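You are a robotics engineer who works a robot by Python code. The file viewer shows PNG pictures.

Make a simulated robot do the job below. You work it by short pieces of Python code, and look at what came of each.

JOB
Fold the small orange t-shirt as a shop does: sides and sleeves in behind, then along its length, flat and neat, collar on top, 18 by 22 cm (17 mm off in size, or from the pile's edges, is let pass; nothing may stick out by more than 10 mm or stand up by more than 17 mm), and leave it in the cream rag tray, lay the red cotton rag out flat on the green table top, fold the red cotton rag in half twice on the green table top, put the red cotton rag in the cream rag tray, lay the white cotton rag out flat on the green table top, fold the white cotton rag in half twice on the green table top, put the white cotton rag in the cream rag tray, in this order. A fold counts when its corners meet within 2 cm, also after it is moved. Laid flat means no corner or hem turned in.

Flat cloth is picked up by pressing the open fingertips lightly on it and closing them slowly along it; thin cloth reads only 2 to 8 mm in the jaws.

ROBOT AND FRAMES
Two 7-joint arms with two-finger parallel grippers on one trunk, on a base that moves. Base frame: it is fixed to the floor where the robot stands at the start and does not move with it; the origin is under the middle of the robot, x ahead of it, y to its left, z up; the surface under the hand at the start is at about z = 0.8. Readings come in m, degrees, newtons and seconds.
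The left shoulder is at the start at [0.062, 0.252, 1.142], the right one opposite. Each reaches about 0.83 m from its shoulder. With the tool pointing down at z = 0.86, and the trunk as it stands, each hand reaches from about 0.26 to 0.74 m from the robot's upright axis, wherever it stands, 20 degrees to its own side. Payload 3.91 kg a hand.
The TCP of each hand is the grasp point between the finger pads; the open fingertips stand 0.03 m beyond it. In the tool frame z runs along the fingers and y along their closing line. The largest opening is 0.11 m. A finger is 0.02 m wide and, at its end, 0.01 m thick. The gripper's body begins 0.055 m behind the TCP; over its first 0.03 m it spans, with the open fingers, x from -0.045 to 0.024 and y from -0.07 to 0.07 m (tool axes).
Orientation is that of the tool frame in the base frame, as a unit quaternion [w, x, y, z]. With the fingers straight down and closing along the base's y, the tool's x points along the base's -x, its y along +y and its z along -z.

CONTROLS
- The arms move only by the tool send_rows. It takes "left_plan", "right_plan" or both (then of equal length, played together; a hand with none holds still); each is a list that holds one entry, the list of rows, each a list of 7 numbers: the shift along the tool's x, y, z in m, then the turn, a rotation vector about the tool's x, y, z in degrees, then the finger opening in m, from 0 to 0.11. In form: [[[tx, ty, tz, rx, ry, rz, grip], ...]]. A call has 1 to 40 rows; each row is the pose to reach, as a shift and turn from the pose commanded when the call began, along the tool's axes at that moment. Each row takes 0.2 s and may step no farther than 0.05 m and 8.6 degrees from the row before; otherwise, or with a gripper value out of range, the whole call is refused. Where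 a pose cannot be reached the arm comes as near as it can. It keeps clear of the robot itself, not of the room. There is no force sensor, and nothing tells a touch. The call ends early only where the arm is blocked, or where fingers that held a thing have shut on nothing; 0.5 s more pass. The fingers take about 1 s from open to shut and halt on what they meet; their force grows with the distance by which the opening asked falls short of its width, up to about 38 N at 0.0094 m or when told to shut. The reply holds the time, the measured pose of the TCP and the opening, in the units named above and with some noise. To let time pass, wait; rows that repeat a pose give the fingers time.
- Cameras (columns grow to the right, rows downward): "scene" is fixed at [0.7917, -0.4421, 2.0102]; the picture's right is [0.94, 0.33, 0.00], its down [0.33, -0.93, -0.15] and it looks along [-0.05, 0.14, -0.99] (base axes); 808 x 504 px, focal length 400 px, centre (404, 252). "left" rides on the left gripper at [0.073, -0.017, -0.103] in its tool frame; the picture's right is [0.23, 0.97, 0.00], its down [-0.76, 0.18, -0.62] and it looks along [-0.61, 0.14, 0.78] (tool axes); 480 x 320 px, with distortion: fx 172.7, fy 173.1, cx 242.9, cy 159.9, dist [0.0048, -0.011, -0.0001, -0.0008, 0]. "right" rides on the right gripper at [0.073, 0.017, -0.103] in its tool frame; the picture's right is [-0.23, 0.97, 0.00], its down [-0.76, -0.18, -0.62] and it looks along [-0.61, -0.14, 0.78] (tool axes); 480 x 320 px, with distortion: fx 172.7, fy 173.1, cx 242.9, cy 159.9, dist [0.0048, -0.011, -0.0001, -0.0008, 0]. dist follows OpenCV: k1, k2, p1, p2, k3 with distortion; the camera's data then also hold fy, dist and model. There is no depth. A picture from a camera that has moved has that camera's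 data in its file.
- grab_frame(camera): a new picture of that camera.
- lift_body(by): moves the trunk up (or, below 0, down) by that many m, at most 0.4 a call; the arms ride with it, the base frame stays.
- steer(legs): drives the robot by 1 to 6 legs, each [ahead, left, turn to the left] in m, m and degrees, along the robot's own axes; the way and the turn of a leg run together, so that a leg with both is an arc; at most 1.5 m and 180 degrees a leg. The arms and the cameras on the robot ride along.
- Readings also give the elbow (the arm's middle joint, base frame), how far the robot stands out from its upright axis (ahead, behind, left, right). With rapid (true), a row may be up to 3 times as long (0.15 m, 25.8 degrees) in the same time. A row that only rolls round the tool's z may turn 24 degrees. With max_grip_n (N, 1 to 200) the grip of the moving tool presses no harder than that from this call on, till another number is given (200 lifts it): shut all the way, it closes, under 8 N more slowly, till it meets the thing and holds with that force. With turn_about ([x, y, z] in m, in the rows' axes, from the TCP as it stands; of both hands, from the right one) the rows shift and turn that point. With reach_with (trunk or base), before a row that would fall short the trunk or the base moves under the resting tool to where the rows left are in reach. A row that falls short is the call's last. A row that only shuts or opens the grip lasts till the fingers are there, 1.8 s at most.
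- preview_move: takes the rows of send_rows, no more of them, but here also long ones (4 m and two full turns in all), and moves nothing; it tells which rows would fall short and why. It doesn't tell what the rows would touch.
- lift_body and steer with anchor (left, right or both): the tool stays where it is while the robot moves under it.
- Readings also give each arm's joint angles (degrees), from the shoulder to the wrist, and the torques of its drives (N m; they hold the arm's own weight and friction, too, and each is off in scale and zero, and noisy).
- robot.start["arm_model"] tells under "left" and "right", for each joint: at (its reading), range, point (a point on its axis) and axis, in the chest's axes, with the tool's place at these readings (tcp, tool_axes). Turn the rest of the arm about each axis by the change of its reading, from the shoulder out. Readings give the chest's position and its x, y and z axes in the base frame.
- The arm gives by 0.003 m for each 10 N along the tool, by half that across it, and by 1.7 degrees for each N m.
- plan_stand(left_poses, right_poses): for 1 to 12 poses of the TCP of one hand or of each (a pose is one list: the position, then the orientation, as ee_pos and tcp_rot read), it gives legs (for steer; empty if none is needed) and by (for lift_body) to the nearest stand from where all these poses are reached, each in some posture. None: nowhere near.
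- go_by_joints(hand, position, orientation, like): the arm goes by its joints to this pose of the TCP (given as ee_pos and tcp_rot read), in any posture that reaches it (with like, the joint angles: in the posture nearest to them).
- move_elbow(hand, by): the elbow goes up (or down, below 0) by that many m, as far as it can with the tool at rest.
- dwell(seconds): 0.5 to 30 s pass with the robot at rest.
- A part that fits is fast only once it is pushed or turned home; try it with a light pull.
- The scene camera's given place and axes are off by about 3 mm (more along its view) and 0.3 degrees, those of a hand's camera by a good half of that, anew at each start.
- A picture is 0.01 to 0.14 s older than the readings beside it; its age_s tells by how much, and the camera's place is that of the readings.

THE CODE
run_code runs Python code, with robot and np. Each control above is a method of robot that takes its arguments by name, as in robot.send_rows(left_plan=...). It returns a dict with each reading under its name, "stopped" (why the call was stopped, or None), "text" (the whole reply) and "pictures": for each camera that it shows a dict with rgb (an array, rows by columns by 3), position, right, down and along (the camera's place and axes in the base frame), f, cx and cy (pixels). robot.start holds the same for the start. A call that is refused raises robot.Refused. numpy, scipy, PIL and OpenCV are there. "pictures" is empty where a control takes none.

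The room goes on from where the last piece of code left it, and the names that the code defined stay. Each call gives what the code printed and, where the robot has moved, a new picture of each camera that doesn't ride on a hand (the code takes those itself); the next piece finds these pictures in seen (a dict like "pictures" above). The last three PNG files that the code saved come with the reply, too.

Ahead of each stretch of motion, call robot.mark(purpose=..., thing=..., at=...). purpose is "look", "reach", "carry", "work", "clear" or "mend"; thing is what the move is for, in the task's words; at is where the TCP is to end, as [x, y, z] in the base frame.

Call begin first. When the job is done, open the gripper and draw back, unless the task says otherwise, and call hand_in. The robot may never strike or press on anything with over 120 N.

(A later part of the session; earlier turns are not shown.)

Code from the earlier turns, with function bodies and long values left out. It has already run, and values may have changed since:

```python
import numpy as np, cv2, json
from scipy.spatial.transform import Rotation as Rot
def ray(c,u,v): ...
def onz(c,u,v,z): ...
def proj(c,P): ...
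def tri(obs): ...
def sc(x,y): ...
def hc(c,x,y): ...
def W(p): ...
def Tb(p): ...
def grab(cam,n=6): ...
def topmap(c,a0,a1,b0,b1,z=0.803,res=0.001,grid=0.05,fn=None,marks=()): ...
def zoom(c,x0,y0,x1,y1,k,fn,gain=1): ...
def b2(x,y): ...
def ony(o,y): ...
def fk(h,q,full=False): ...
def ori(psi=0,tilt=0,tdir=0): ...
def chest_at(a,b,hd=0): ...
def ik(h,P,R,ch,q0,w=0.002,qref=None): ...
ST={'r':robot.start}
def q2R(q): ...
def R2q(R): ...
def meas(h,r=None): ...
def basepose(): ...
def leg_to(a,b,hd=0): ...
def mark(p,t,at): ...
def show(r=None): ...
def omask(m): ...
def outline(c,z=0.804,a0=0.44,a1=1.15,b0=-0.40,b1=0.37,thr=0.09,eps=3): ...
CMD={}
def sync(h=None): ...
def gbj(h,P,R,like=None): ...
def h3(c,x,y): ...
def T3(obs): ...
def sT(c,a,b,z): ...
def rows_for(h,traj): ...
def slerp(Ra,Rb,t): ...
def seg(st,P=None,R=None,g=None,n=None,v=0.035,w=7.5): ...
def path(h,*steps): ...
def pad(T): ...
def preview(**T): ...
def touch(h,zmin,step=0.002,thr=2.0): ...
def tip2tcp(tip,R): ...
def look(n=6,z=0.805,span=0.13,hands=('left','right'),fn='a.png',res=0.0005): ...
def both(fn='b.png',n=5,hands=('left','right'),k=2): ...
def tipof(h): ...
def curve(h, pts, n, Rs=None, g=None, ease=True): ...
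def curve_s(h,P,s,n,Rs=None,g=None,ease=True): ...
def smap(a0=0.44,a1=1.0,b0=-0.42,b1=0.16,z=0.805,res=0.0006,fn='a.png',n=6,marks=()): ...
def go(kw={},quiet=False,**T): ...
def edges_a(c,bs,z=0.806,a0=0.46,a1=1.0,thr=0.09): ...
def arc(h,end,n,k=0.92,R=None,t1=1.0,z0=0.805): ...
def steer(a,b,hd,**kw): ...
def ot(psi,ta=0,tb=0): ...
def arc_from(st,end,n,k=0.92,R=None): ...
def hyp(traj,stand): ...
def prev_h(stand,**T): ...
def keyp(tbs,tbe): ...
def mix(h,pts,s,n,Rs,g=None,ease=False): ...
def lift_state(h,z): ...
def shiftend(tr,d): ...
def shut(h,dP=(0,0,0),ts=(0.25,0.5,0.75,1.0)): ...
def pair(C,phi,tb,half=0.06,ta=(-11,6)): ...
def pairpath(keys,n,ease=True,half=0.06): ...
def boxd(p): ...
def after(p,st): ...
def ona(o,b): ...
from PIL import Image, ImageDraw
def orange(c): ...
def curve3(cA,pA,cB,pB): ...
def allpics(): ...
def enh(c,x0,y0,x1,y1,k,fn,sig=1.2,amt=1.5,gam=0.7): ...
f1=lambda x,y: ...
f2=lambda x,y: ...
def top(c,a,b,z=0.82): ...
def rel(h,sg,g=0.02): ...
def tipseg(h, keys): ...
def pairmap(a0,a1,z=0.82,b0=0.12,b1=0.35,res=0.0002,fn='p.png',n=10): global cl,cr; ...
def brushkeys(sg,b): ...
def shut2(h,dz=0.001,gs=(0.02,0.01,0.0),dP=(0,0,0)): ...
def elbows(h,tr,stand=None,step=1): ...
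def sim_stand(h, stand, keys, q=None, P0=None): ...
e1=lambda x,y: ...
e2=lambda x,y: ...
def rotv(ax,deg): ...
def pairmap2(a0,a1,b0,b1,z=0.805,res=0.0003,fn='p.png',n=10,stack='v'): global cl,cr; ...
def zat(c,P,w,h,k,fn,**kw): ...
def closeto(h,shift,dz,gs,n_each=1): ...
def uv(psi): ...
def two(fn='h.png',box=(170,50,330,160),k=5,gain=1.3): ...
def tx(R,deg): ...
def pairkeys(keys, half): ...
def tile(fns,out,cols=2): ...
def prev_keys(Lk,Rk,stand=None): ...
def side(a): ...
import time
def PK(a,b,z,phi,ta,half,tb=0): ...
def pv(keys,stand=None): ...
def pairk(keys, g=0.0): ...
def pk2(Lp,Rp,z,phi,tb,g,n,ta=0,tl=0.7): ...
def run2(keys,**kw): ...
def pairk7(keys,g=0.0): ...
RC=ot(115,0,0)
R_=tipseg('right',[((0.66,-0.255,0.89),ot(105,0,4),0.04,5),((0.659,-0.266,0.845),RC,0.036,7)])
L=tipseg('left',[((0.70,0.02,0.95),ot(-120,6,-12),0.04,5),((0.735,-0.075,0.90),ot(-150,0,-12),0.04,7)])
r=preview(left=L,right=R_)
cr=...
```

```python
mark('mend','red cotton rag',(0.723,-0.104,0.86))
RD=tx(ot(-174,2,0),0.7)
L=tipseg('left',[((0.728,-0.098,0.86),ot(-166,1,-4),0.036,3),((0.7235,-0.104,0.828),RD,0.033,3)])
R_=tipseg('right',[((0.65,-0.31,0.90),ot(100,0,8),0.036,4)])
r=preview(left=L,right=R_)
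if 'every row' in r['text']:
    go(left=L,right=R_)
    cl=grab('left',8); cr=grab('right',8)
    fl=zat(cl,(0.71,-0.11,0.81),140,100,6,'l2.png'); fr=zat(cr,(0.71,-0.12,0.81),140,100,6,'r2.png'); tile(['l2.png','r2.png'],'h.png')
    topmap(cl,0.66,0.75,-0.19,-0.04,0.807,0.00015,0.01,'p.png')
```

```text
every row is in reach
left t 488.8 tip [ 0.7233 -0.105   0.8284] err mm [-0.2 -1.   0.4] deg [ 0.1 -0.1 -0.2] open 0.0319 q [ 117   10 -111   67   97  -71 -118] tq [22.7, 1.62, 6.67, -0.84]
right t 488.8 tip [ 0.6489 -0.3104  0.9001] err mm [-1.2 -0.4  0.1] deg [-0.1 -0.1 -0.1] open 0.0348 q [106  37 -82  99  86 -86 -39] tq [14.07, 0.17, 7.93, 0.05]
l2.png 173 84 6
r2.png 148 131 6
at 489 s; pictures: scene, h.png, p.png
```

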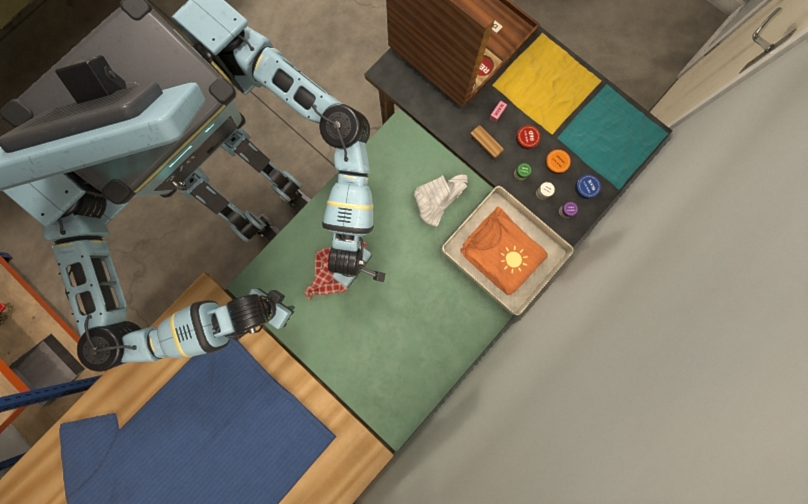

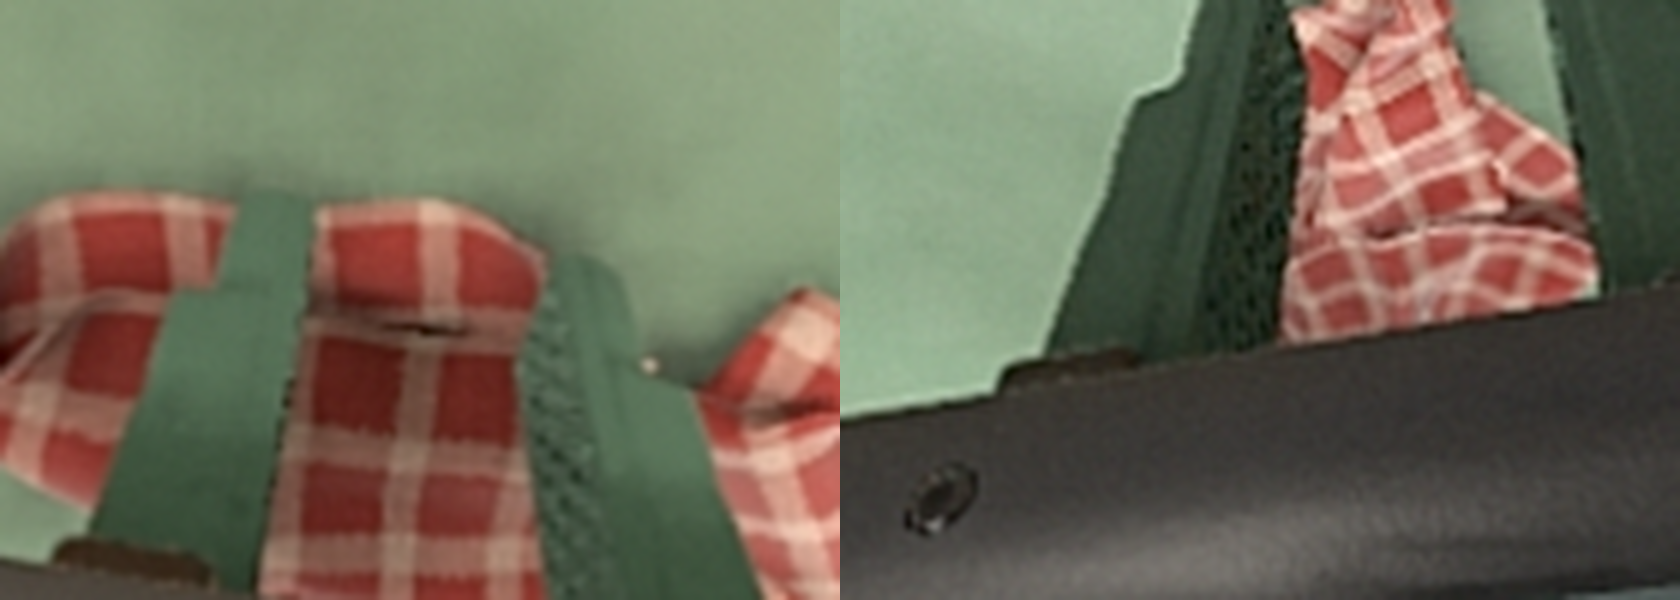

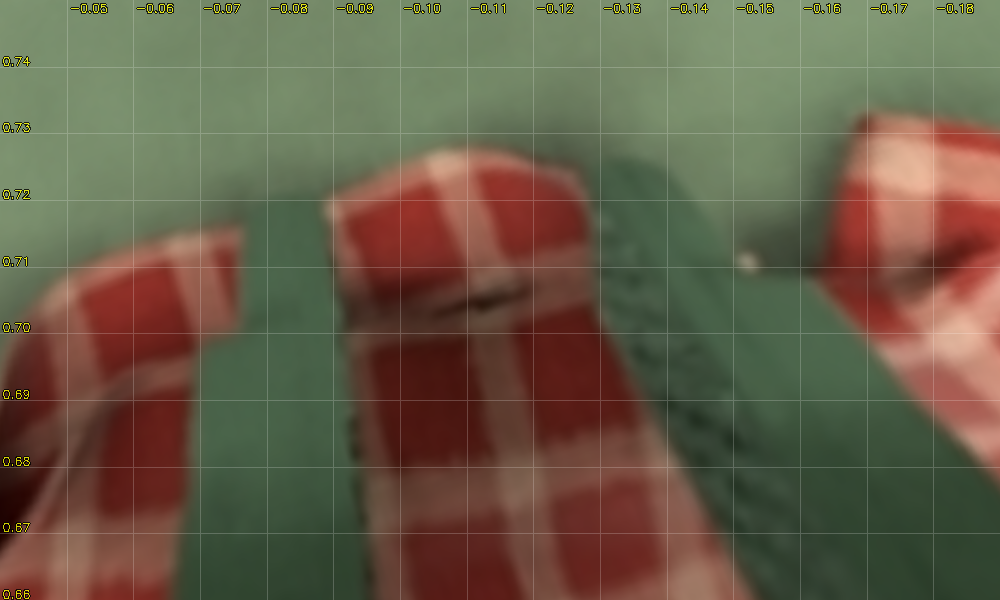

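```python
def pinch(h,P,Rf,g0,z,approach=0.815,shift=(0,0),n_desc=3,tl=0.0,rock=0.5):
    # Rf(k): orientation at closing step k ; slow close along the cloth
    P=np.array(P,float); keys=[]
    if approach: keys.append(((P[0],P[1],approach),Rf,g0,2))
    keys.append(((P[0],P[1],z),Rf,g0,n_desc))
    gs=list(np.arange(g0-0.006,0.011,-0.006))+[0.0,0.0]
    for i,g in enumerate(gs):
        f=(i+1)/len(gs); Rk=Rf@Rot.from_euler('y',rock*(i+1),degrees=True).as_matrix()
        keys.append(((P[0]+shift[0]*f,P[1]+shift[1]*f,z),Rk,float(g),1))
    keys.append(keys[-1])
    return tipseg(h,keys)
RD=tx(ot(-172,2,0),0.7)
tr=pinch('left',(0.7195,-0.102),RD,0.032,0.8015,approach=0.812,rock=0.4)
print(tr[-1][1][:,2])
go(left=tr)
cl=grab('left',8); zat(cl,(0.71,-0.11,0.81),140,100,8,'h.png')
```

```text
[ 0.0677  0.0169 -0.9976]
left t 491.6 tip [ 0.7191 -0.1033  0.8047] err mm [-0.4 -1.1  3.2] deg [-0.3 -0.1  0.1] open 0.0072 q [ 116   11 -114   70   94  -66 -113] tq [19.04, 1.53, 4.52, -0.51]
h.png 175 94 8
at 492 s; pictures: scene, h.png
```

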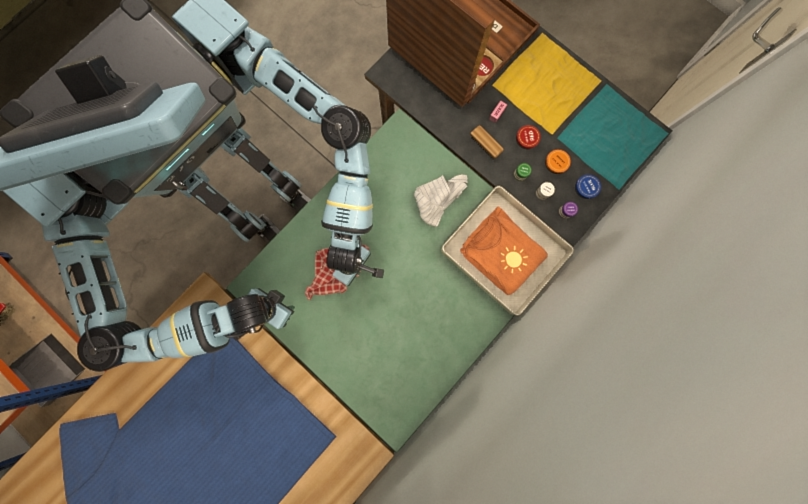

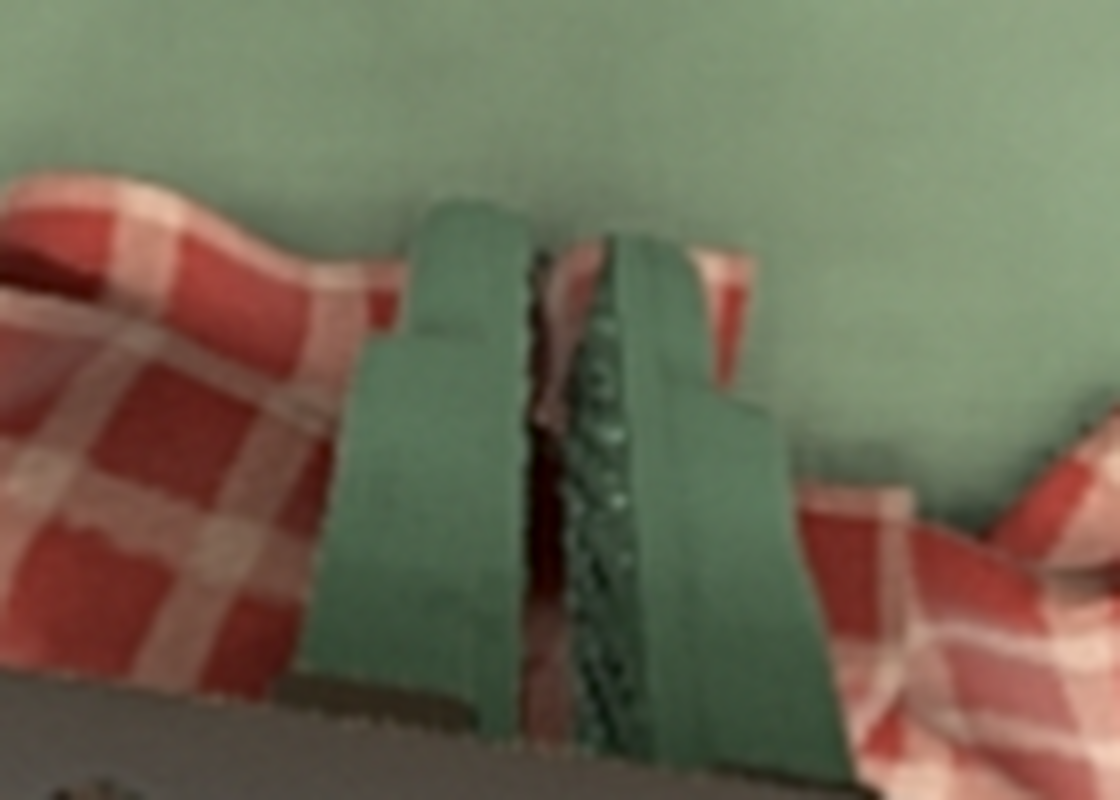

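```python
t0=tipof('left'); Rl=CMD['left'][1]
go(left=tipseg('left',[(t0+[0,0,0.002],Rl,0.0,1),(t0+[0,0,0.002],Rl,0.0,1)]))
if ST['r']['left_opening']<0.004:
    go(left=tipseg('left',[(t0+[0.003,0.002,0.015],Rl,0.0,1),((0.73,-0.085,0.86),ot(-165,6,0),0.0,3)]))
cl=grab('left',8); zat(cl,tipof('left'),200,140,6,'h.png')
```

```text
left t 492.1 tip [ 0.7189 -0.1031  0.8044] err mm [-0.6 -0.8  0.9] deg [-0.5 -0.1  0.1] open 0.0019 q [ 116   11 -113   70   94  -66 -113] tq [20.92, 1.39, 5.78, -0.31]
left t 493.4 tip [ 0.7296 -0.0859  0.8603] err mm [-0.3 -0.8  0.3] deg [-0.   0.2  0.1] open 0.0019 q [ 121   15 -110   74   95  -70 -107] tq [22.02, 0.7, 7.14, -1.58]
h.png 142 59 6
at 493 s; pictures: scene, h.png
```

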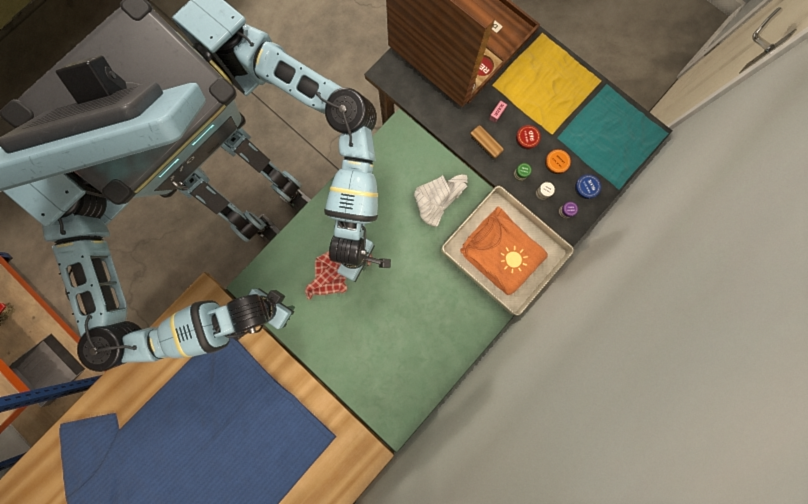

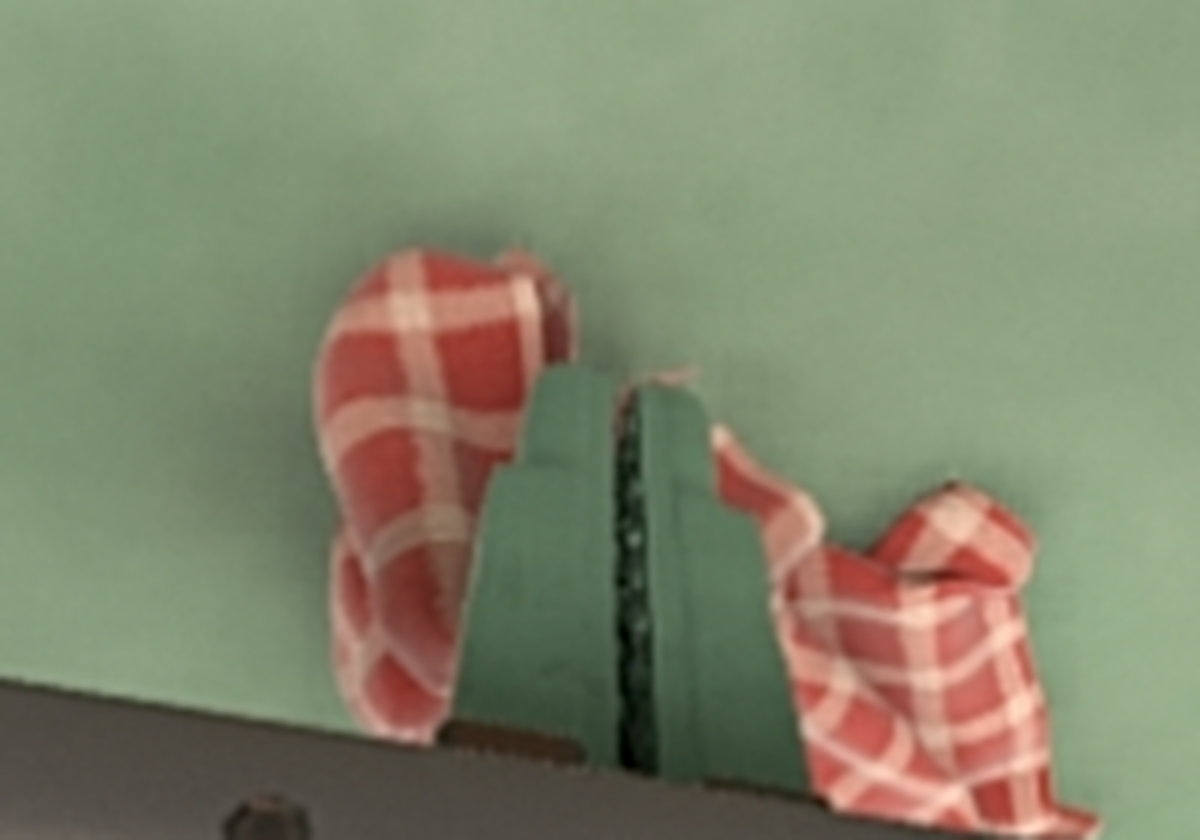

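```python
L=tipseg('left',[((0.725,-0.09,0.98),ot(-140,14,0),0.0,5),((0.715,-0.11,1.10),ot(-112,26,0),0.0,5),((0.715,-0.13,1.19),ot(-90,36,0),0.0,5)])
R_=tipseg('right',[((0.64,-0.36,0.95),ot(90,5,30),0.036,10)])
r=preview(left=L,right=R_)
if 'every row' in r['text']:
    go(left=L,right=R_)
    cl=grab('left',4); cr=grab('right',4)
    Image.fromarray(np.vstack([cl['rgb'][:230],cr['rgb'][:230]])).resize((1200,1150),Image.BICUBIC).save('b.png')
    c=smap(0.58,0.88,-0.30,0.02,z=0.98,res=0.0004,n=8)
```

```text
every row is in reach
left t 496.9 tip [ 0.7149 -0.1303  1.1897] err mm [-0.1 -0.3 -0.3] deg [ 0.1 -0.1 -0.1] open 0.0019 q [ 155   16 -103   89   93  -78  -18] tq [17.83, 2.88, 6.31, -3.86]
right t 496.9 tip [ 0.6392 -0.3605  0.9504] err mm [-0.9 -0.4  0.4] deg [-0.1 -0.1 -0.2] open 0.0348 q [100  56 -71 107  99 -72 -42] tq [12.47, 2.64, 8.0, 0.12]
at 498 s; pictures: scene, b.png, a.png
```

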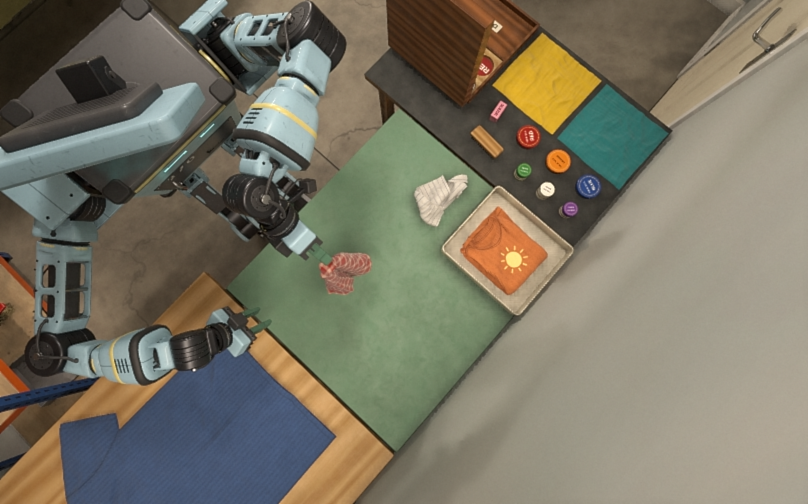

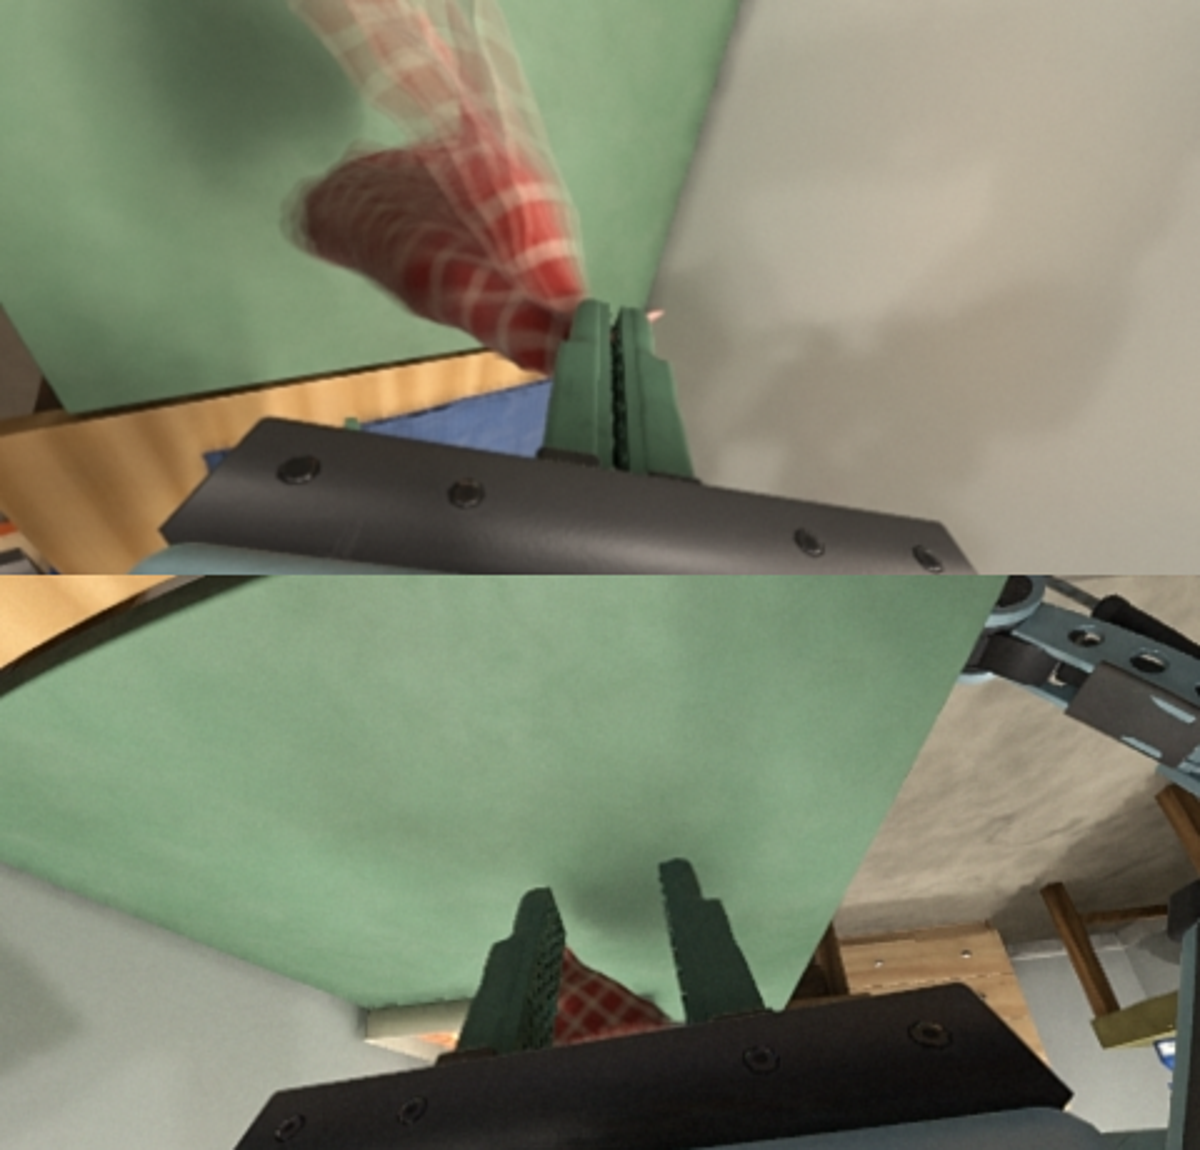

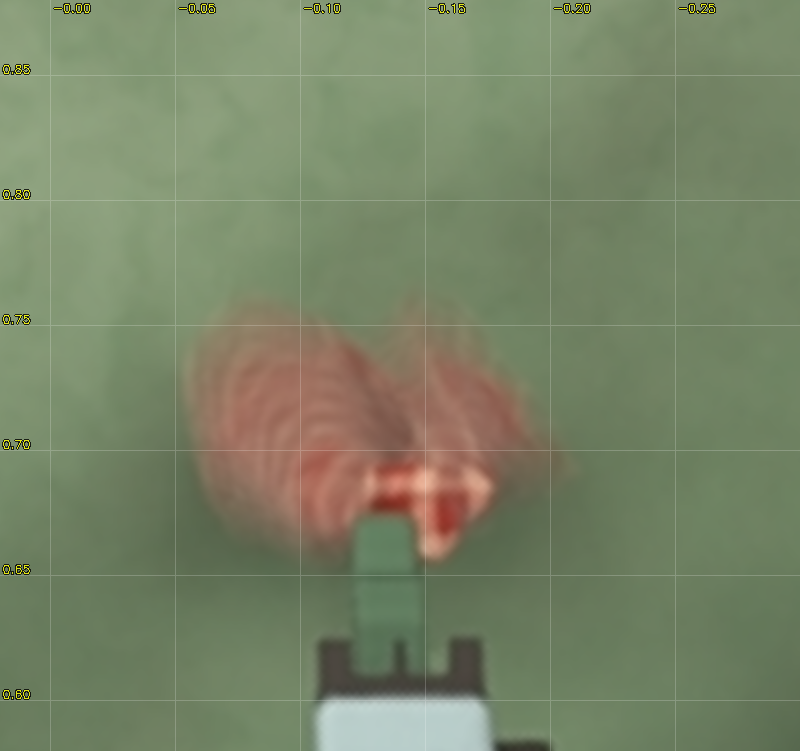

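```python
cl=grab('left',2); cr=grab('right',2); c=grab('scene',3)
enh(cl,60,0,300,170,4,'l2.png',amt=0.6,gam=0.8); enh(cr,190,110,330,210,6,'r2.png',amt=0.6,gam=0.7); tile(['l2.png','r2.png'],'h.png')
topmap(c,0.60,0.82,-0.26,0.0,0.98,0.0003,0.02,'a.png')
```

```text
at 501 s; pictures: h.png, a.png
```

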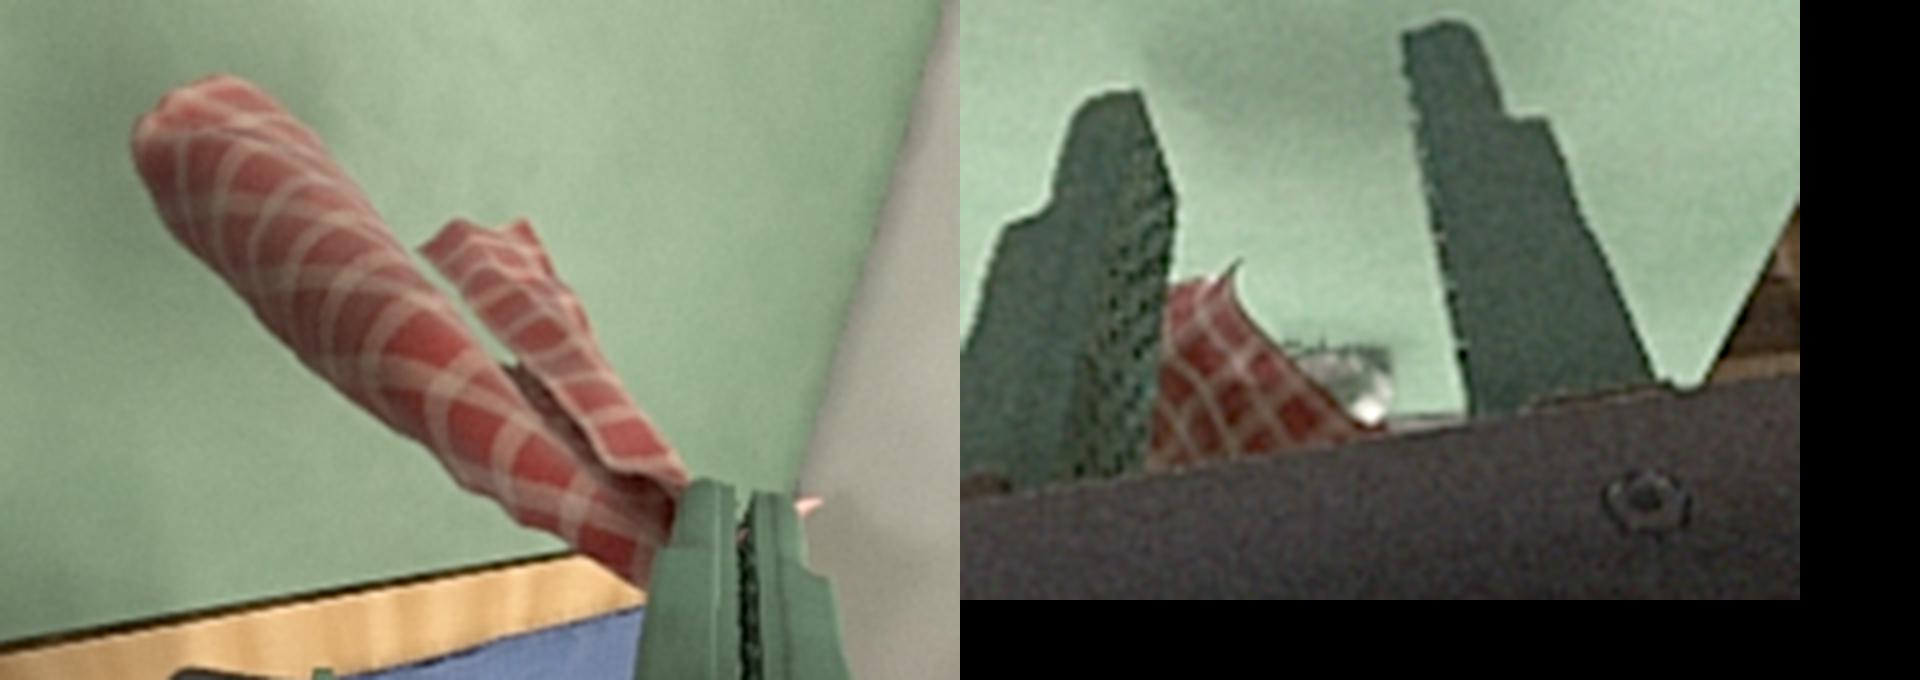

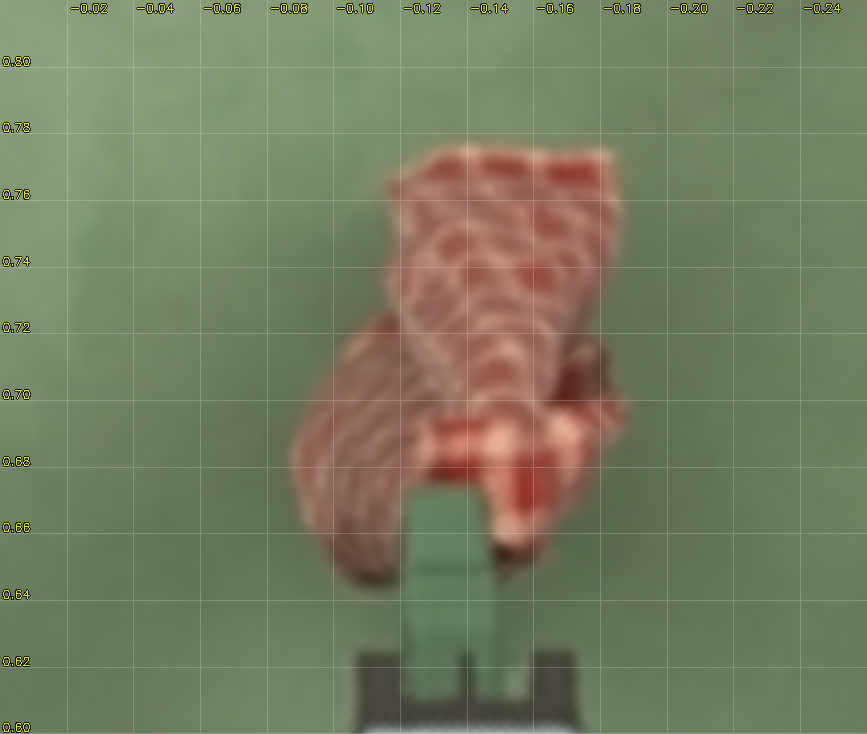

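```python
for i in range(3):
    c=grab('scene',3); topmap(c,0.60,0.82,-0.26,0.0,0.98,0.0005,0.02,'t%d.png'%i); time.sleep(0.5)
cl=grab('left',3); enh(cl,60,0,300,170,3,'t3.png',amt=0.6,gam=0.8)
tile(['t0.png','t1.png','t2.png','t3.png'],'a.png')
```

```text
at 503 s; pictures: a.png
```

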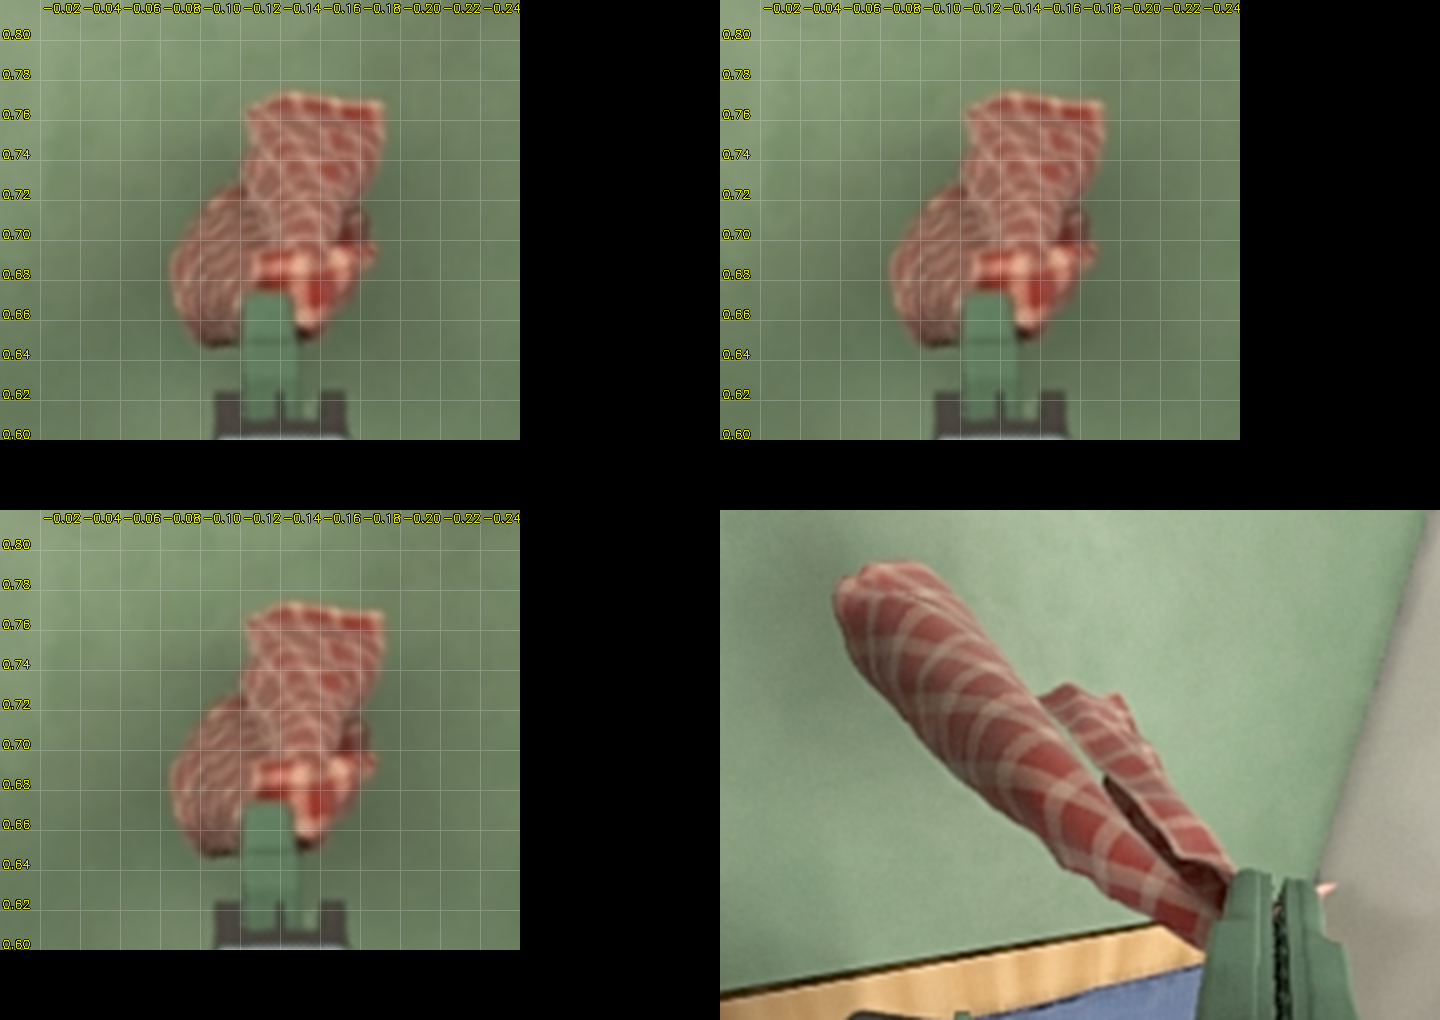

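```python
L=tipseg('left',[((0.712,-0.18,1.188),ot(-30,34,0),0.0,9),((0.71,-0.245,1.182),ot(42,32,0),0.0,12)])
R_=tipseg('right',[((0.56,-0.40,0.97),ot(90,0,15),0.036,8)])
r=preview(left=L,right=R_); print(elbows('right',R_,step=8),elbows('left',L,step=7))
if 'every row' in r['text']:
    mark('mend','red cotton rag',(0.695,-0.245,1.207))
    go(left=L,right=R_)
    time.sleep(2.5)
    c=grab('scene',3); topmap(c,0.58,0.82,-0.38,-0.12,0.98,0.0004,0.02,'t0.png')
    cl=grab('left',2); enh(cl,100,0,380,220,3,'t3.png',amt=0.6,gam=0.8); tile(['t0.png','t3.png'],'a.png')
```

```text
every row is in reach
[([0.4, -0.68, 1.1], 0, [101, 58, -71, 109, 99, -75, -40]), ([0.38, -0.7, 1.12], 0, [107, 62, -72, 121, 99, -88, -31])] [([0.46, 0.14, 1.35], 0, [155, 15, -102, 88, 94, -79, -11]), ([0.46, 0.1, 1.35], 0, [156, 8, -103, 82, 97, -79, 36]), ([0.46, 0.06, 1.35], 0, [156, 1, -104, 75, 100, -79, 78]), ([0.45, 0.03, 1.35], 0, [156, -5, -105, 68, 103, -78, 112])]
left t 508.0 tip [ 0.7092 -0.2459  1.1823] err mm [-0.8 -0.9  0.3] deg [-0.1 -0.1  0.1] open 0.0019 q [ 153   -4 -102   68  100  -80  113] tq [18.33, 6.41, 5.62, -4.64]
right t 508.0 tip [ 0.5592 -0.4006  0.9705] err mm [-0.7 -0.7  0.5] deg [0.1 0.1 0.1] open 0.0348 q [106  62 -71 121  99 -88 -31] tq [10.64, 1.72, 7.25, -0.45]
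at 510 s; pictures: scene, a.png
```

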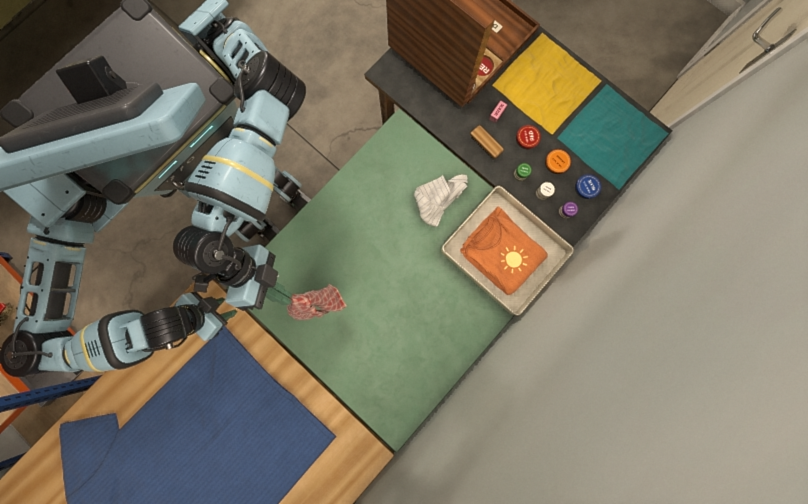

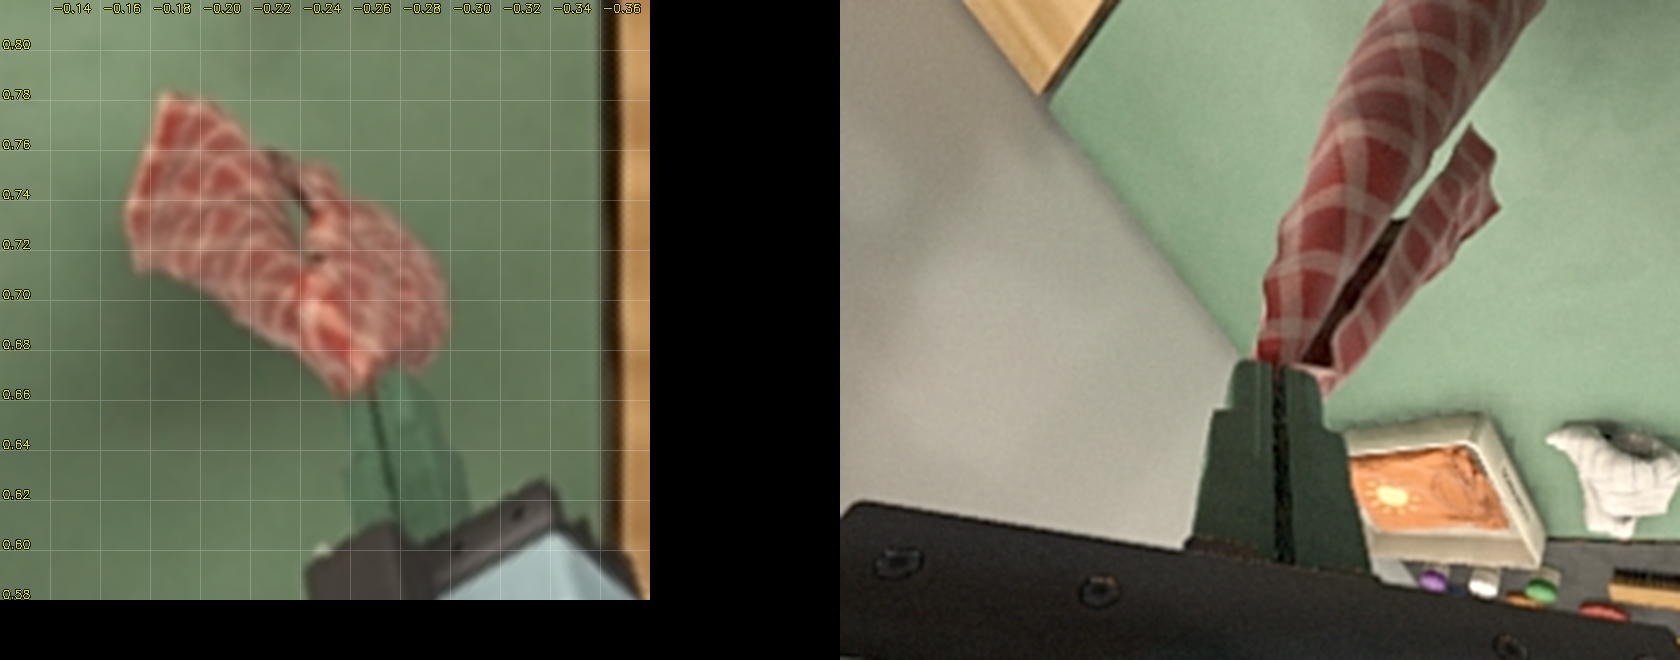

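```python
c=grab('scene',3); topmap(c,0.58,0.82,-0.38,-0.12,0.98,0.0004,0.02,'a.png')
L=tipseg('left',[((0.65,-0.24,1.178),ot(55,30,0),0.0,4),((0.605,-0.235,1.168),ot(62,27,0),0.0,4),((0.602,-0.235,1.16),ot(62,26,0),0.0,3),((0.64,-0.205,1.125),ot(62,24,0),0.0,3),((0.73,-0.135,1.025),ot(55,22,0),0.0,6),((0.81,-0.07,0.93),ot(40,22,0),0.0,6)])
r=preview(left=L)
```

```text
every row is in reach
at 510 s; pictures: scene, a.png
```

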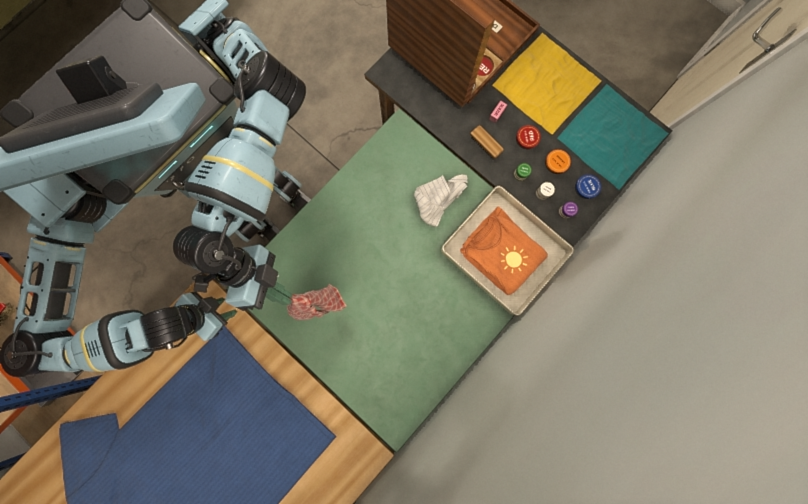

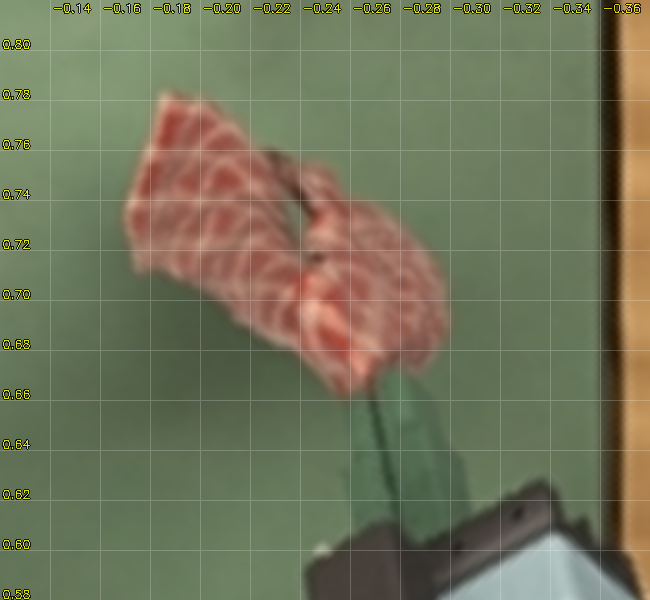

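```python
mark('mend','red cotton rag',(0.80,-0.07,0.958))
go(left=L)
c=smap(0.48,0.88,-0.36,0.06,z=0.81,res=0.0004,n=8)
cs=both('b.png',4)
```

```text
left t 515.9 tip [ 0.8096 -0.0701  0.9299] err mm [-0.5 -0.  -0.1] deg [-0.1 -0.1  0.1] open 0.0019 q [ 124   16 -108   71   84  -65   98] tq [22.88, 1.57, 7.09, -1.81]
at 516 s; pictures: scene, a.png, b.png
```

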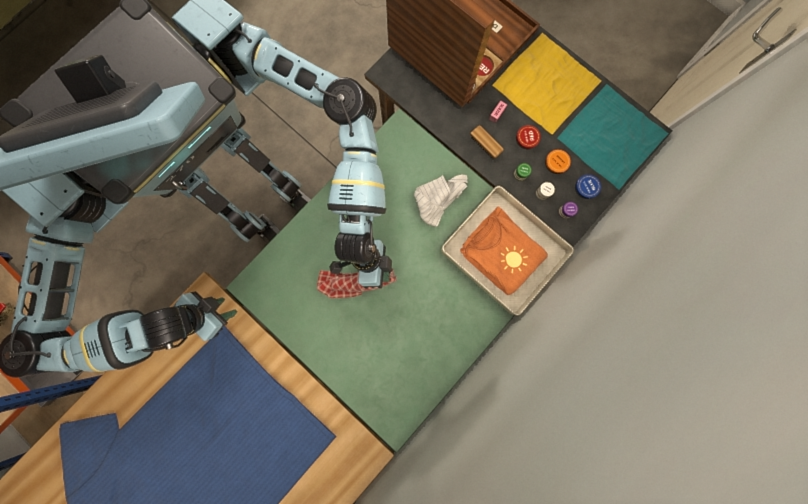

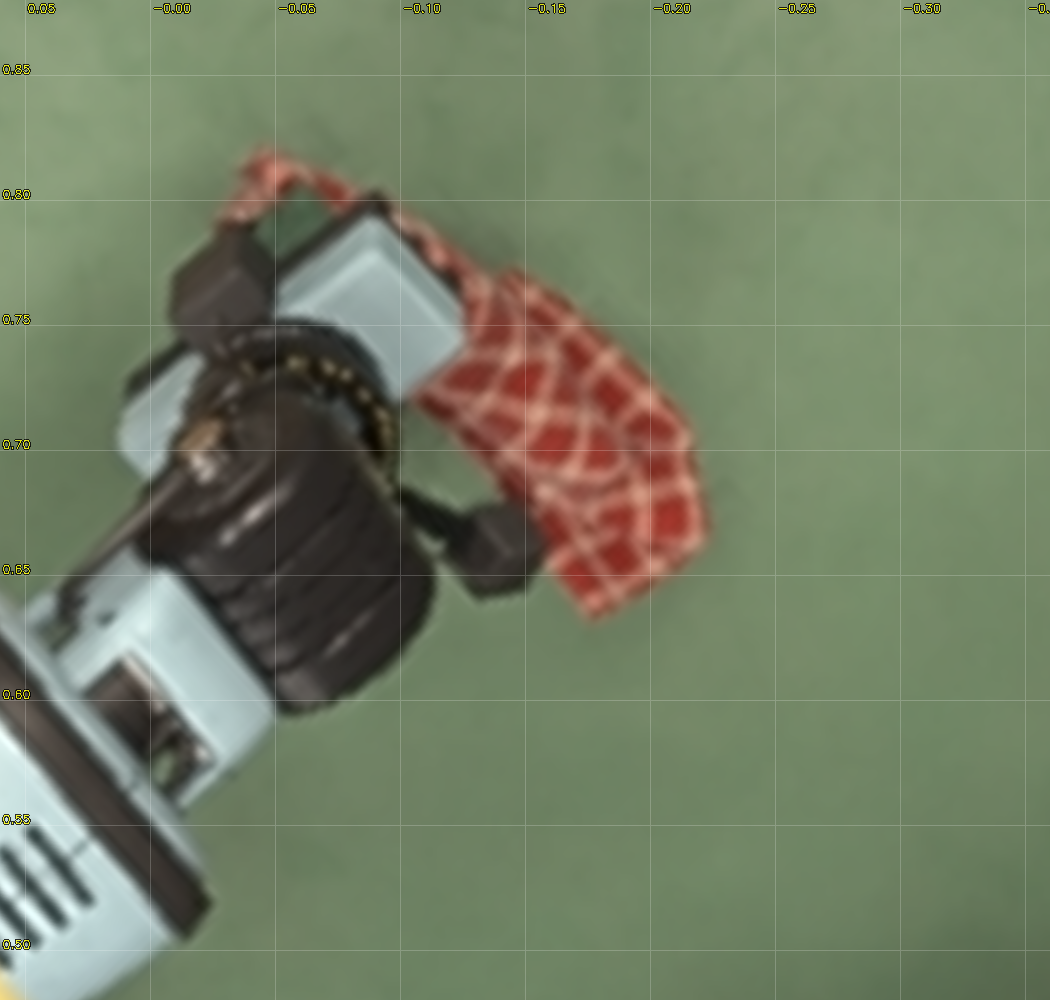

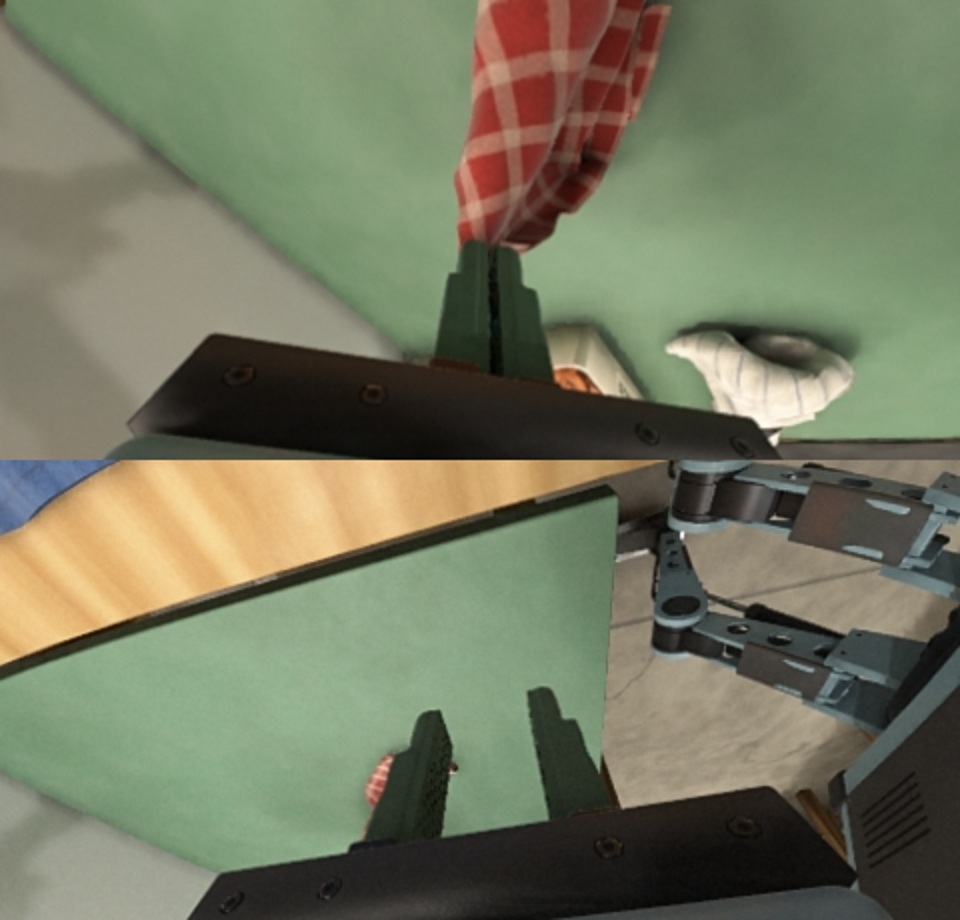

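```python
cl=grab('left',8); enh(cl,200,0,380,140,7,'h.png',amt=0.6,gam=0.8)
print(Tb(cl['position']))
for u,v in((334,4),(322,3),(300,88),(280,106)):
    print([Tb(onz(cl,u,v,z)).round(3).tolist() for z in(0.804,0.82,0.85,0.88)])
```

```text
[ 0.7175 -0.1302  1.0367]
[[0.728, -0.09, 0.804], [0.727, -0.093, 0.82], [0.726, -0.098, 0.85], [0.724, -0.103, 0.88]]
[[0.736, -0.097, 0.804], [0.735, -0.099, 0.82], [0.733, -0.104, 0.85], [0.73, -0.108, 0.88]]
[[0.79, -0.029, 0.804], [0.785, -0.036, 0.82], [0.776, -0.049, 0.85], [0.766, -0.062, 0.88]]
[[0.827, -0.017, 0.804], [0.82, -0.025, 0.82], [0.806, -0.039, 0.85], [0.791, -0.054, 0.88]]
at 516 s; pictures: h.png
```

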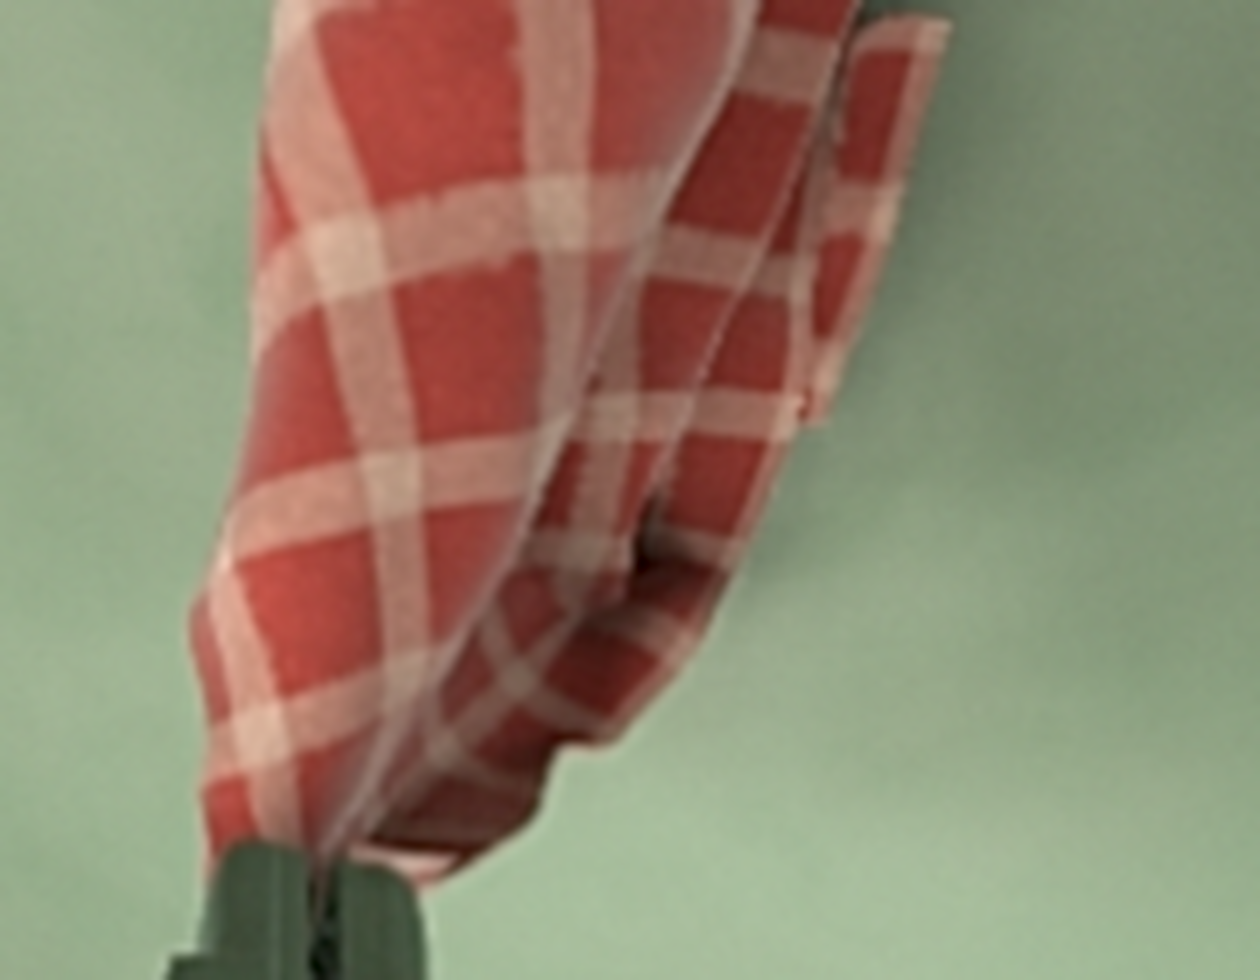

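```python
L=tipseg('left',[((0.825,-0.12,0.915),ot(-30,22,0),0.0,9),((0.825,-0.19,0.875),ot(-100,20,-4),0.0,9),((0.81,-0.245,0.83),ot(-150,17,-6),0.0,7),((0.805,-0.26,0.812),ot(-165,16,-6),0.0,3)])
r=preview(left=L)
if 'every row' in r['text']:
    mark('mend','red cotton rag',(0.797,-0.257,0.84))
    go(left=L)
    c=smap(0.55,0.90,-0.36,0.02,z=0.81,res=0.0004,n=8)
    cl=grab('left',8); enh(cl,40,20,400,230,4,'h.png',amt=0.6,gam=0.8)
```

```text
left hand would fall short: row 24, 25, 26, 27, 28 (row 24: the arm would meet the robot's body; short by 0.005 m and 168.0 degrees; the last pose is in reach with the trunk moved by -0.05 m; with reach_with the robot looks for a place from which the rows are in reach)
at 516 s; pictures: scene
```

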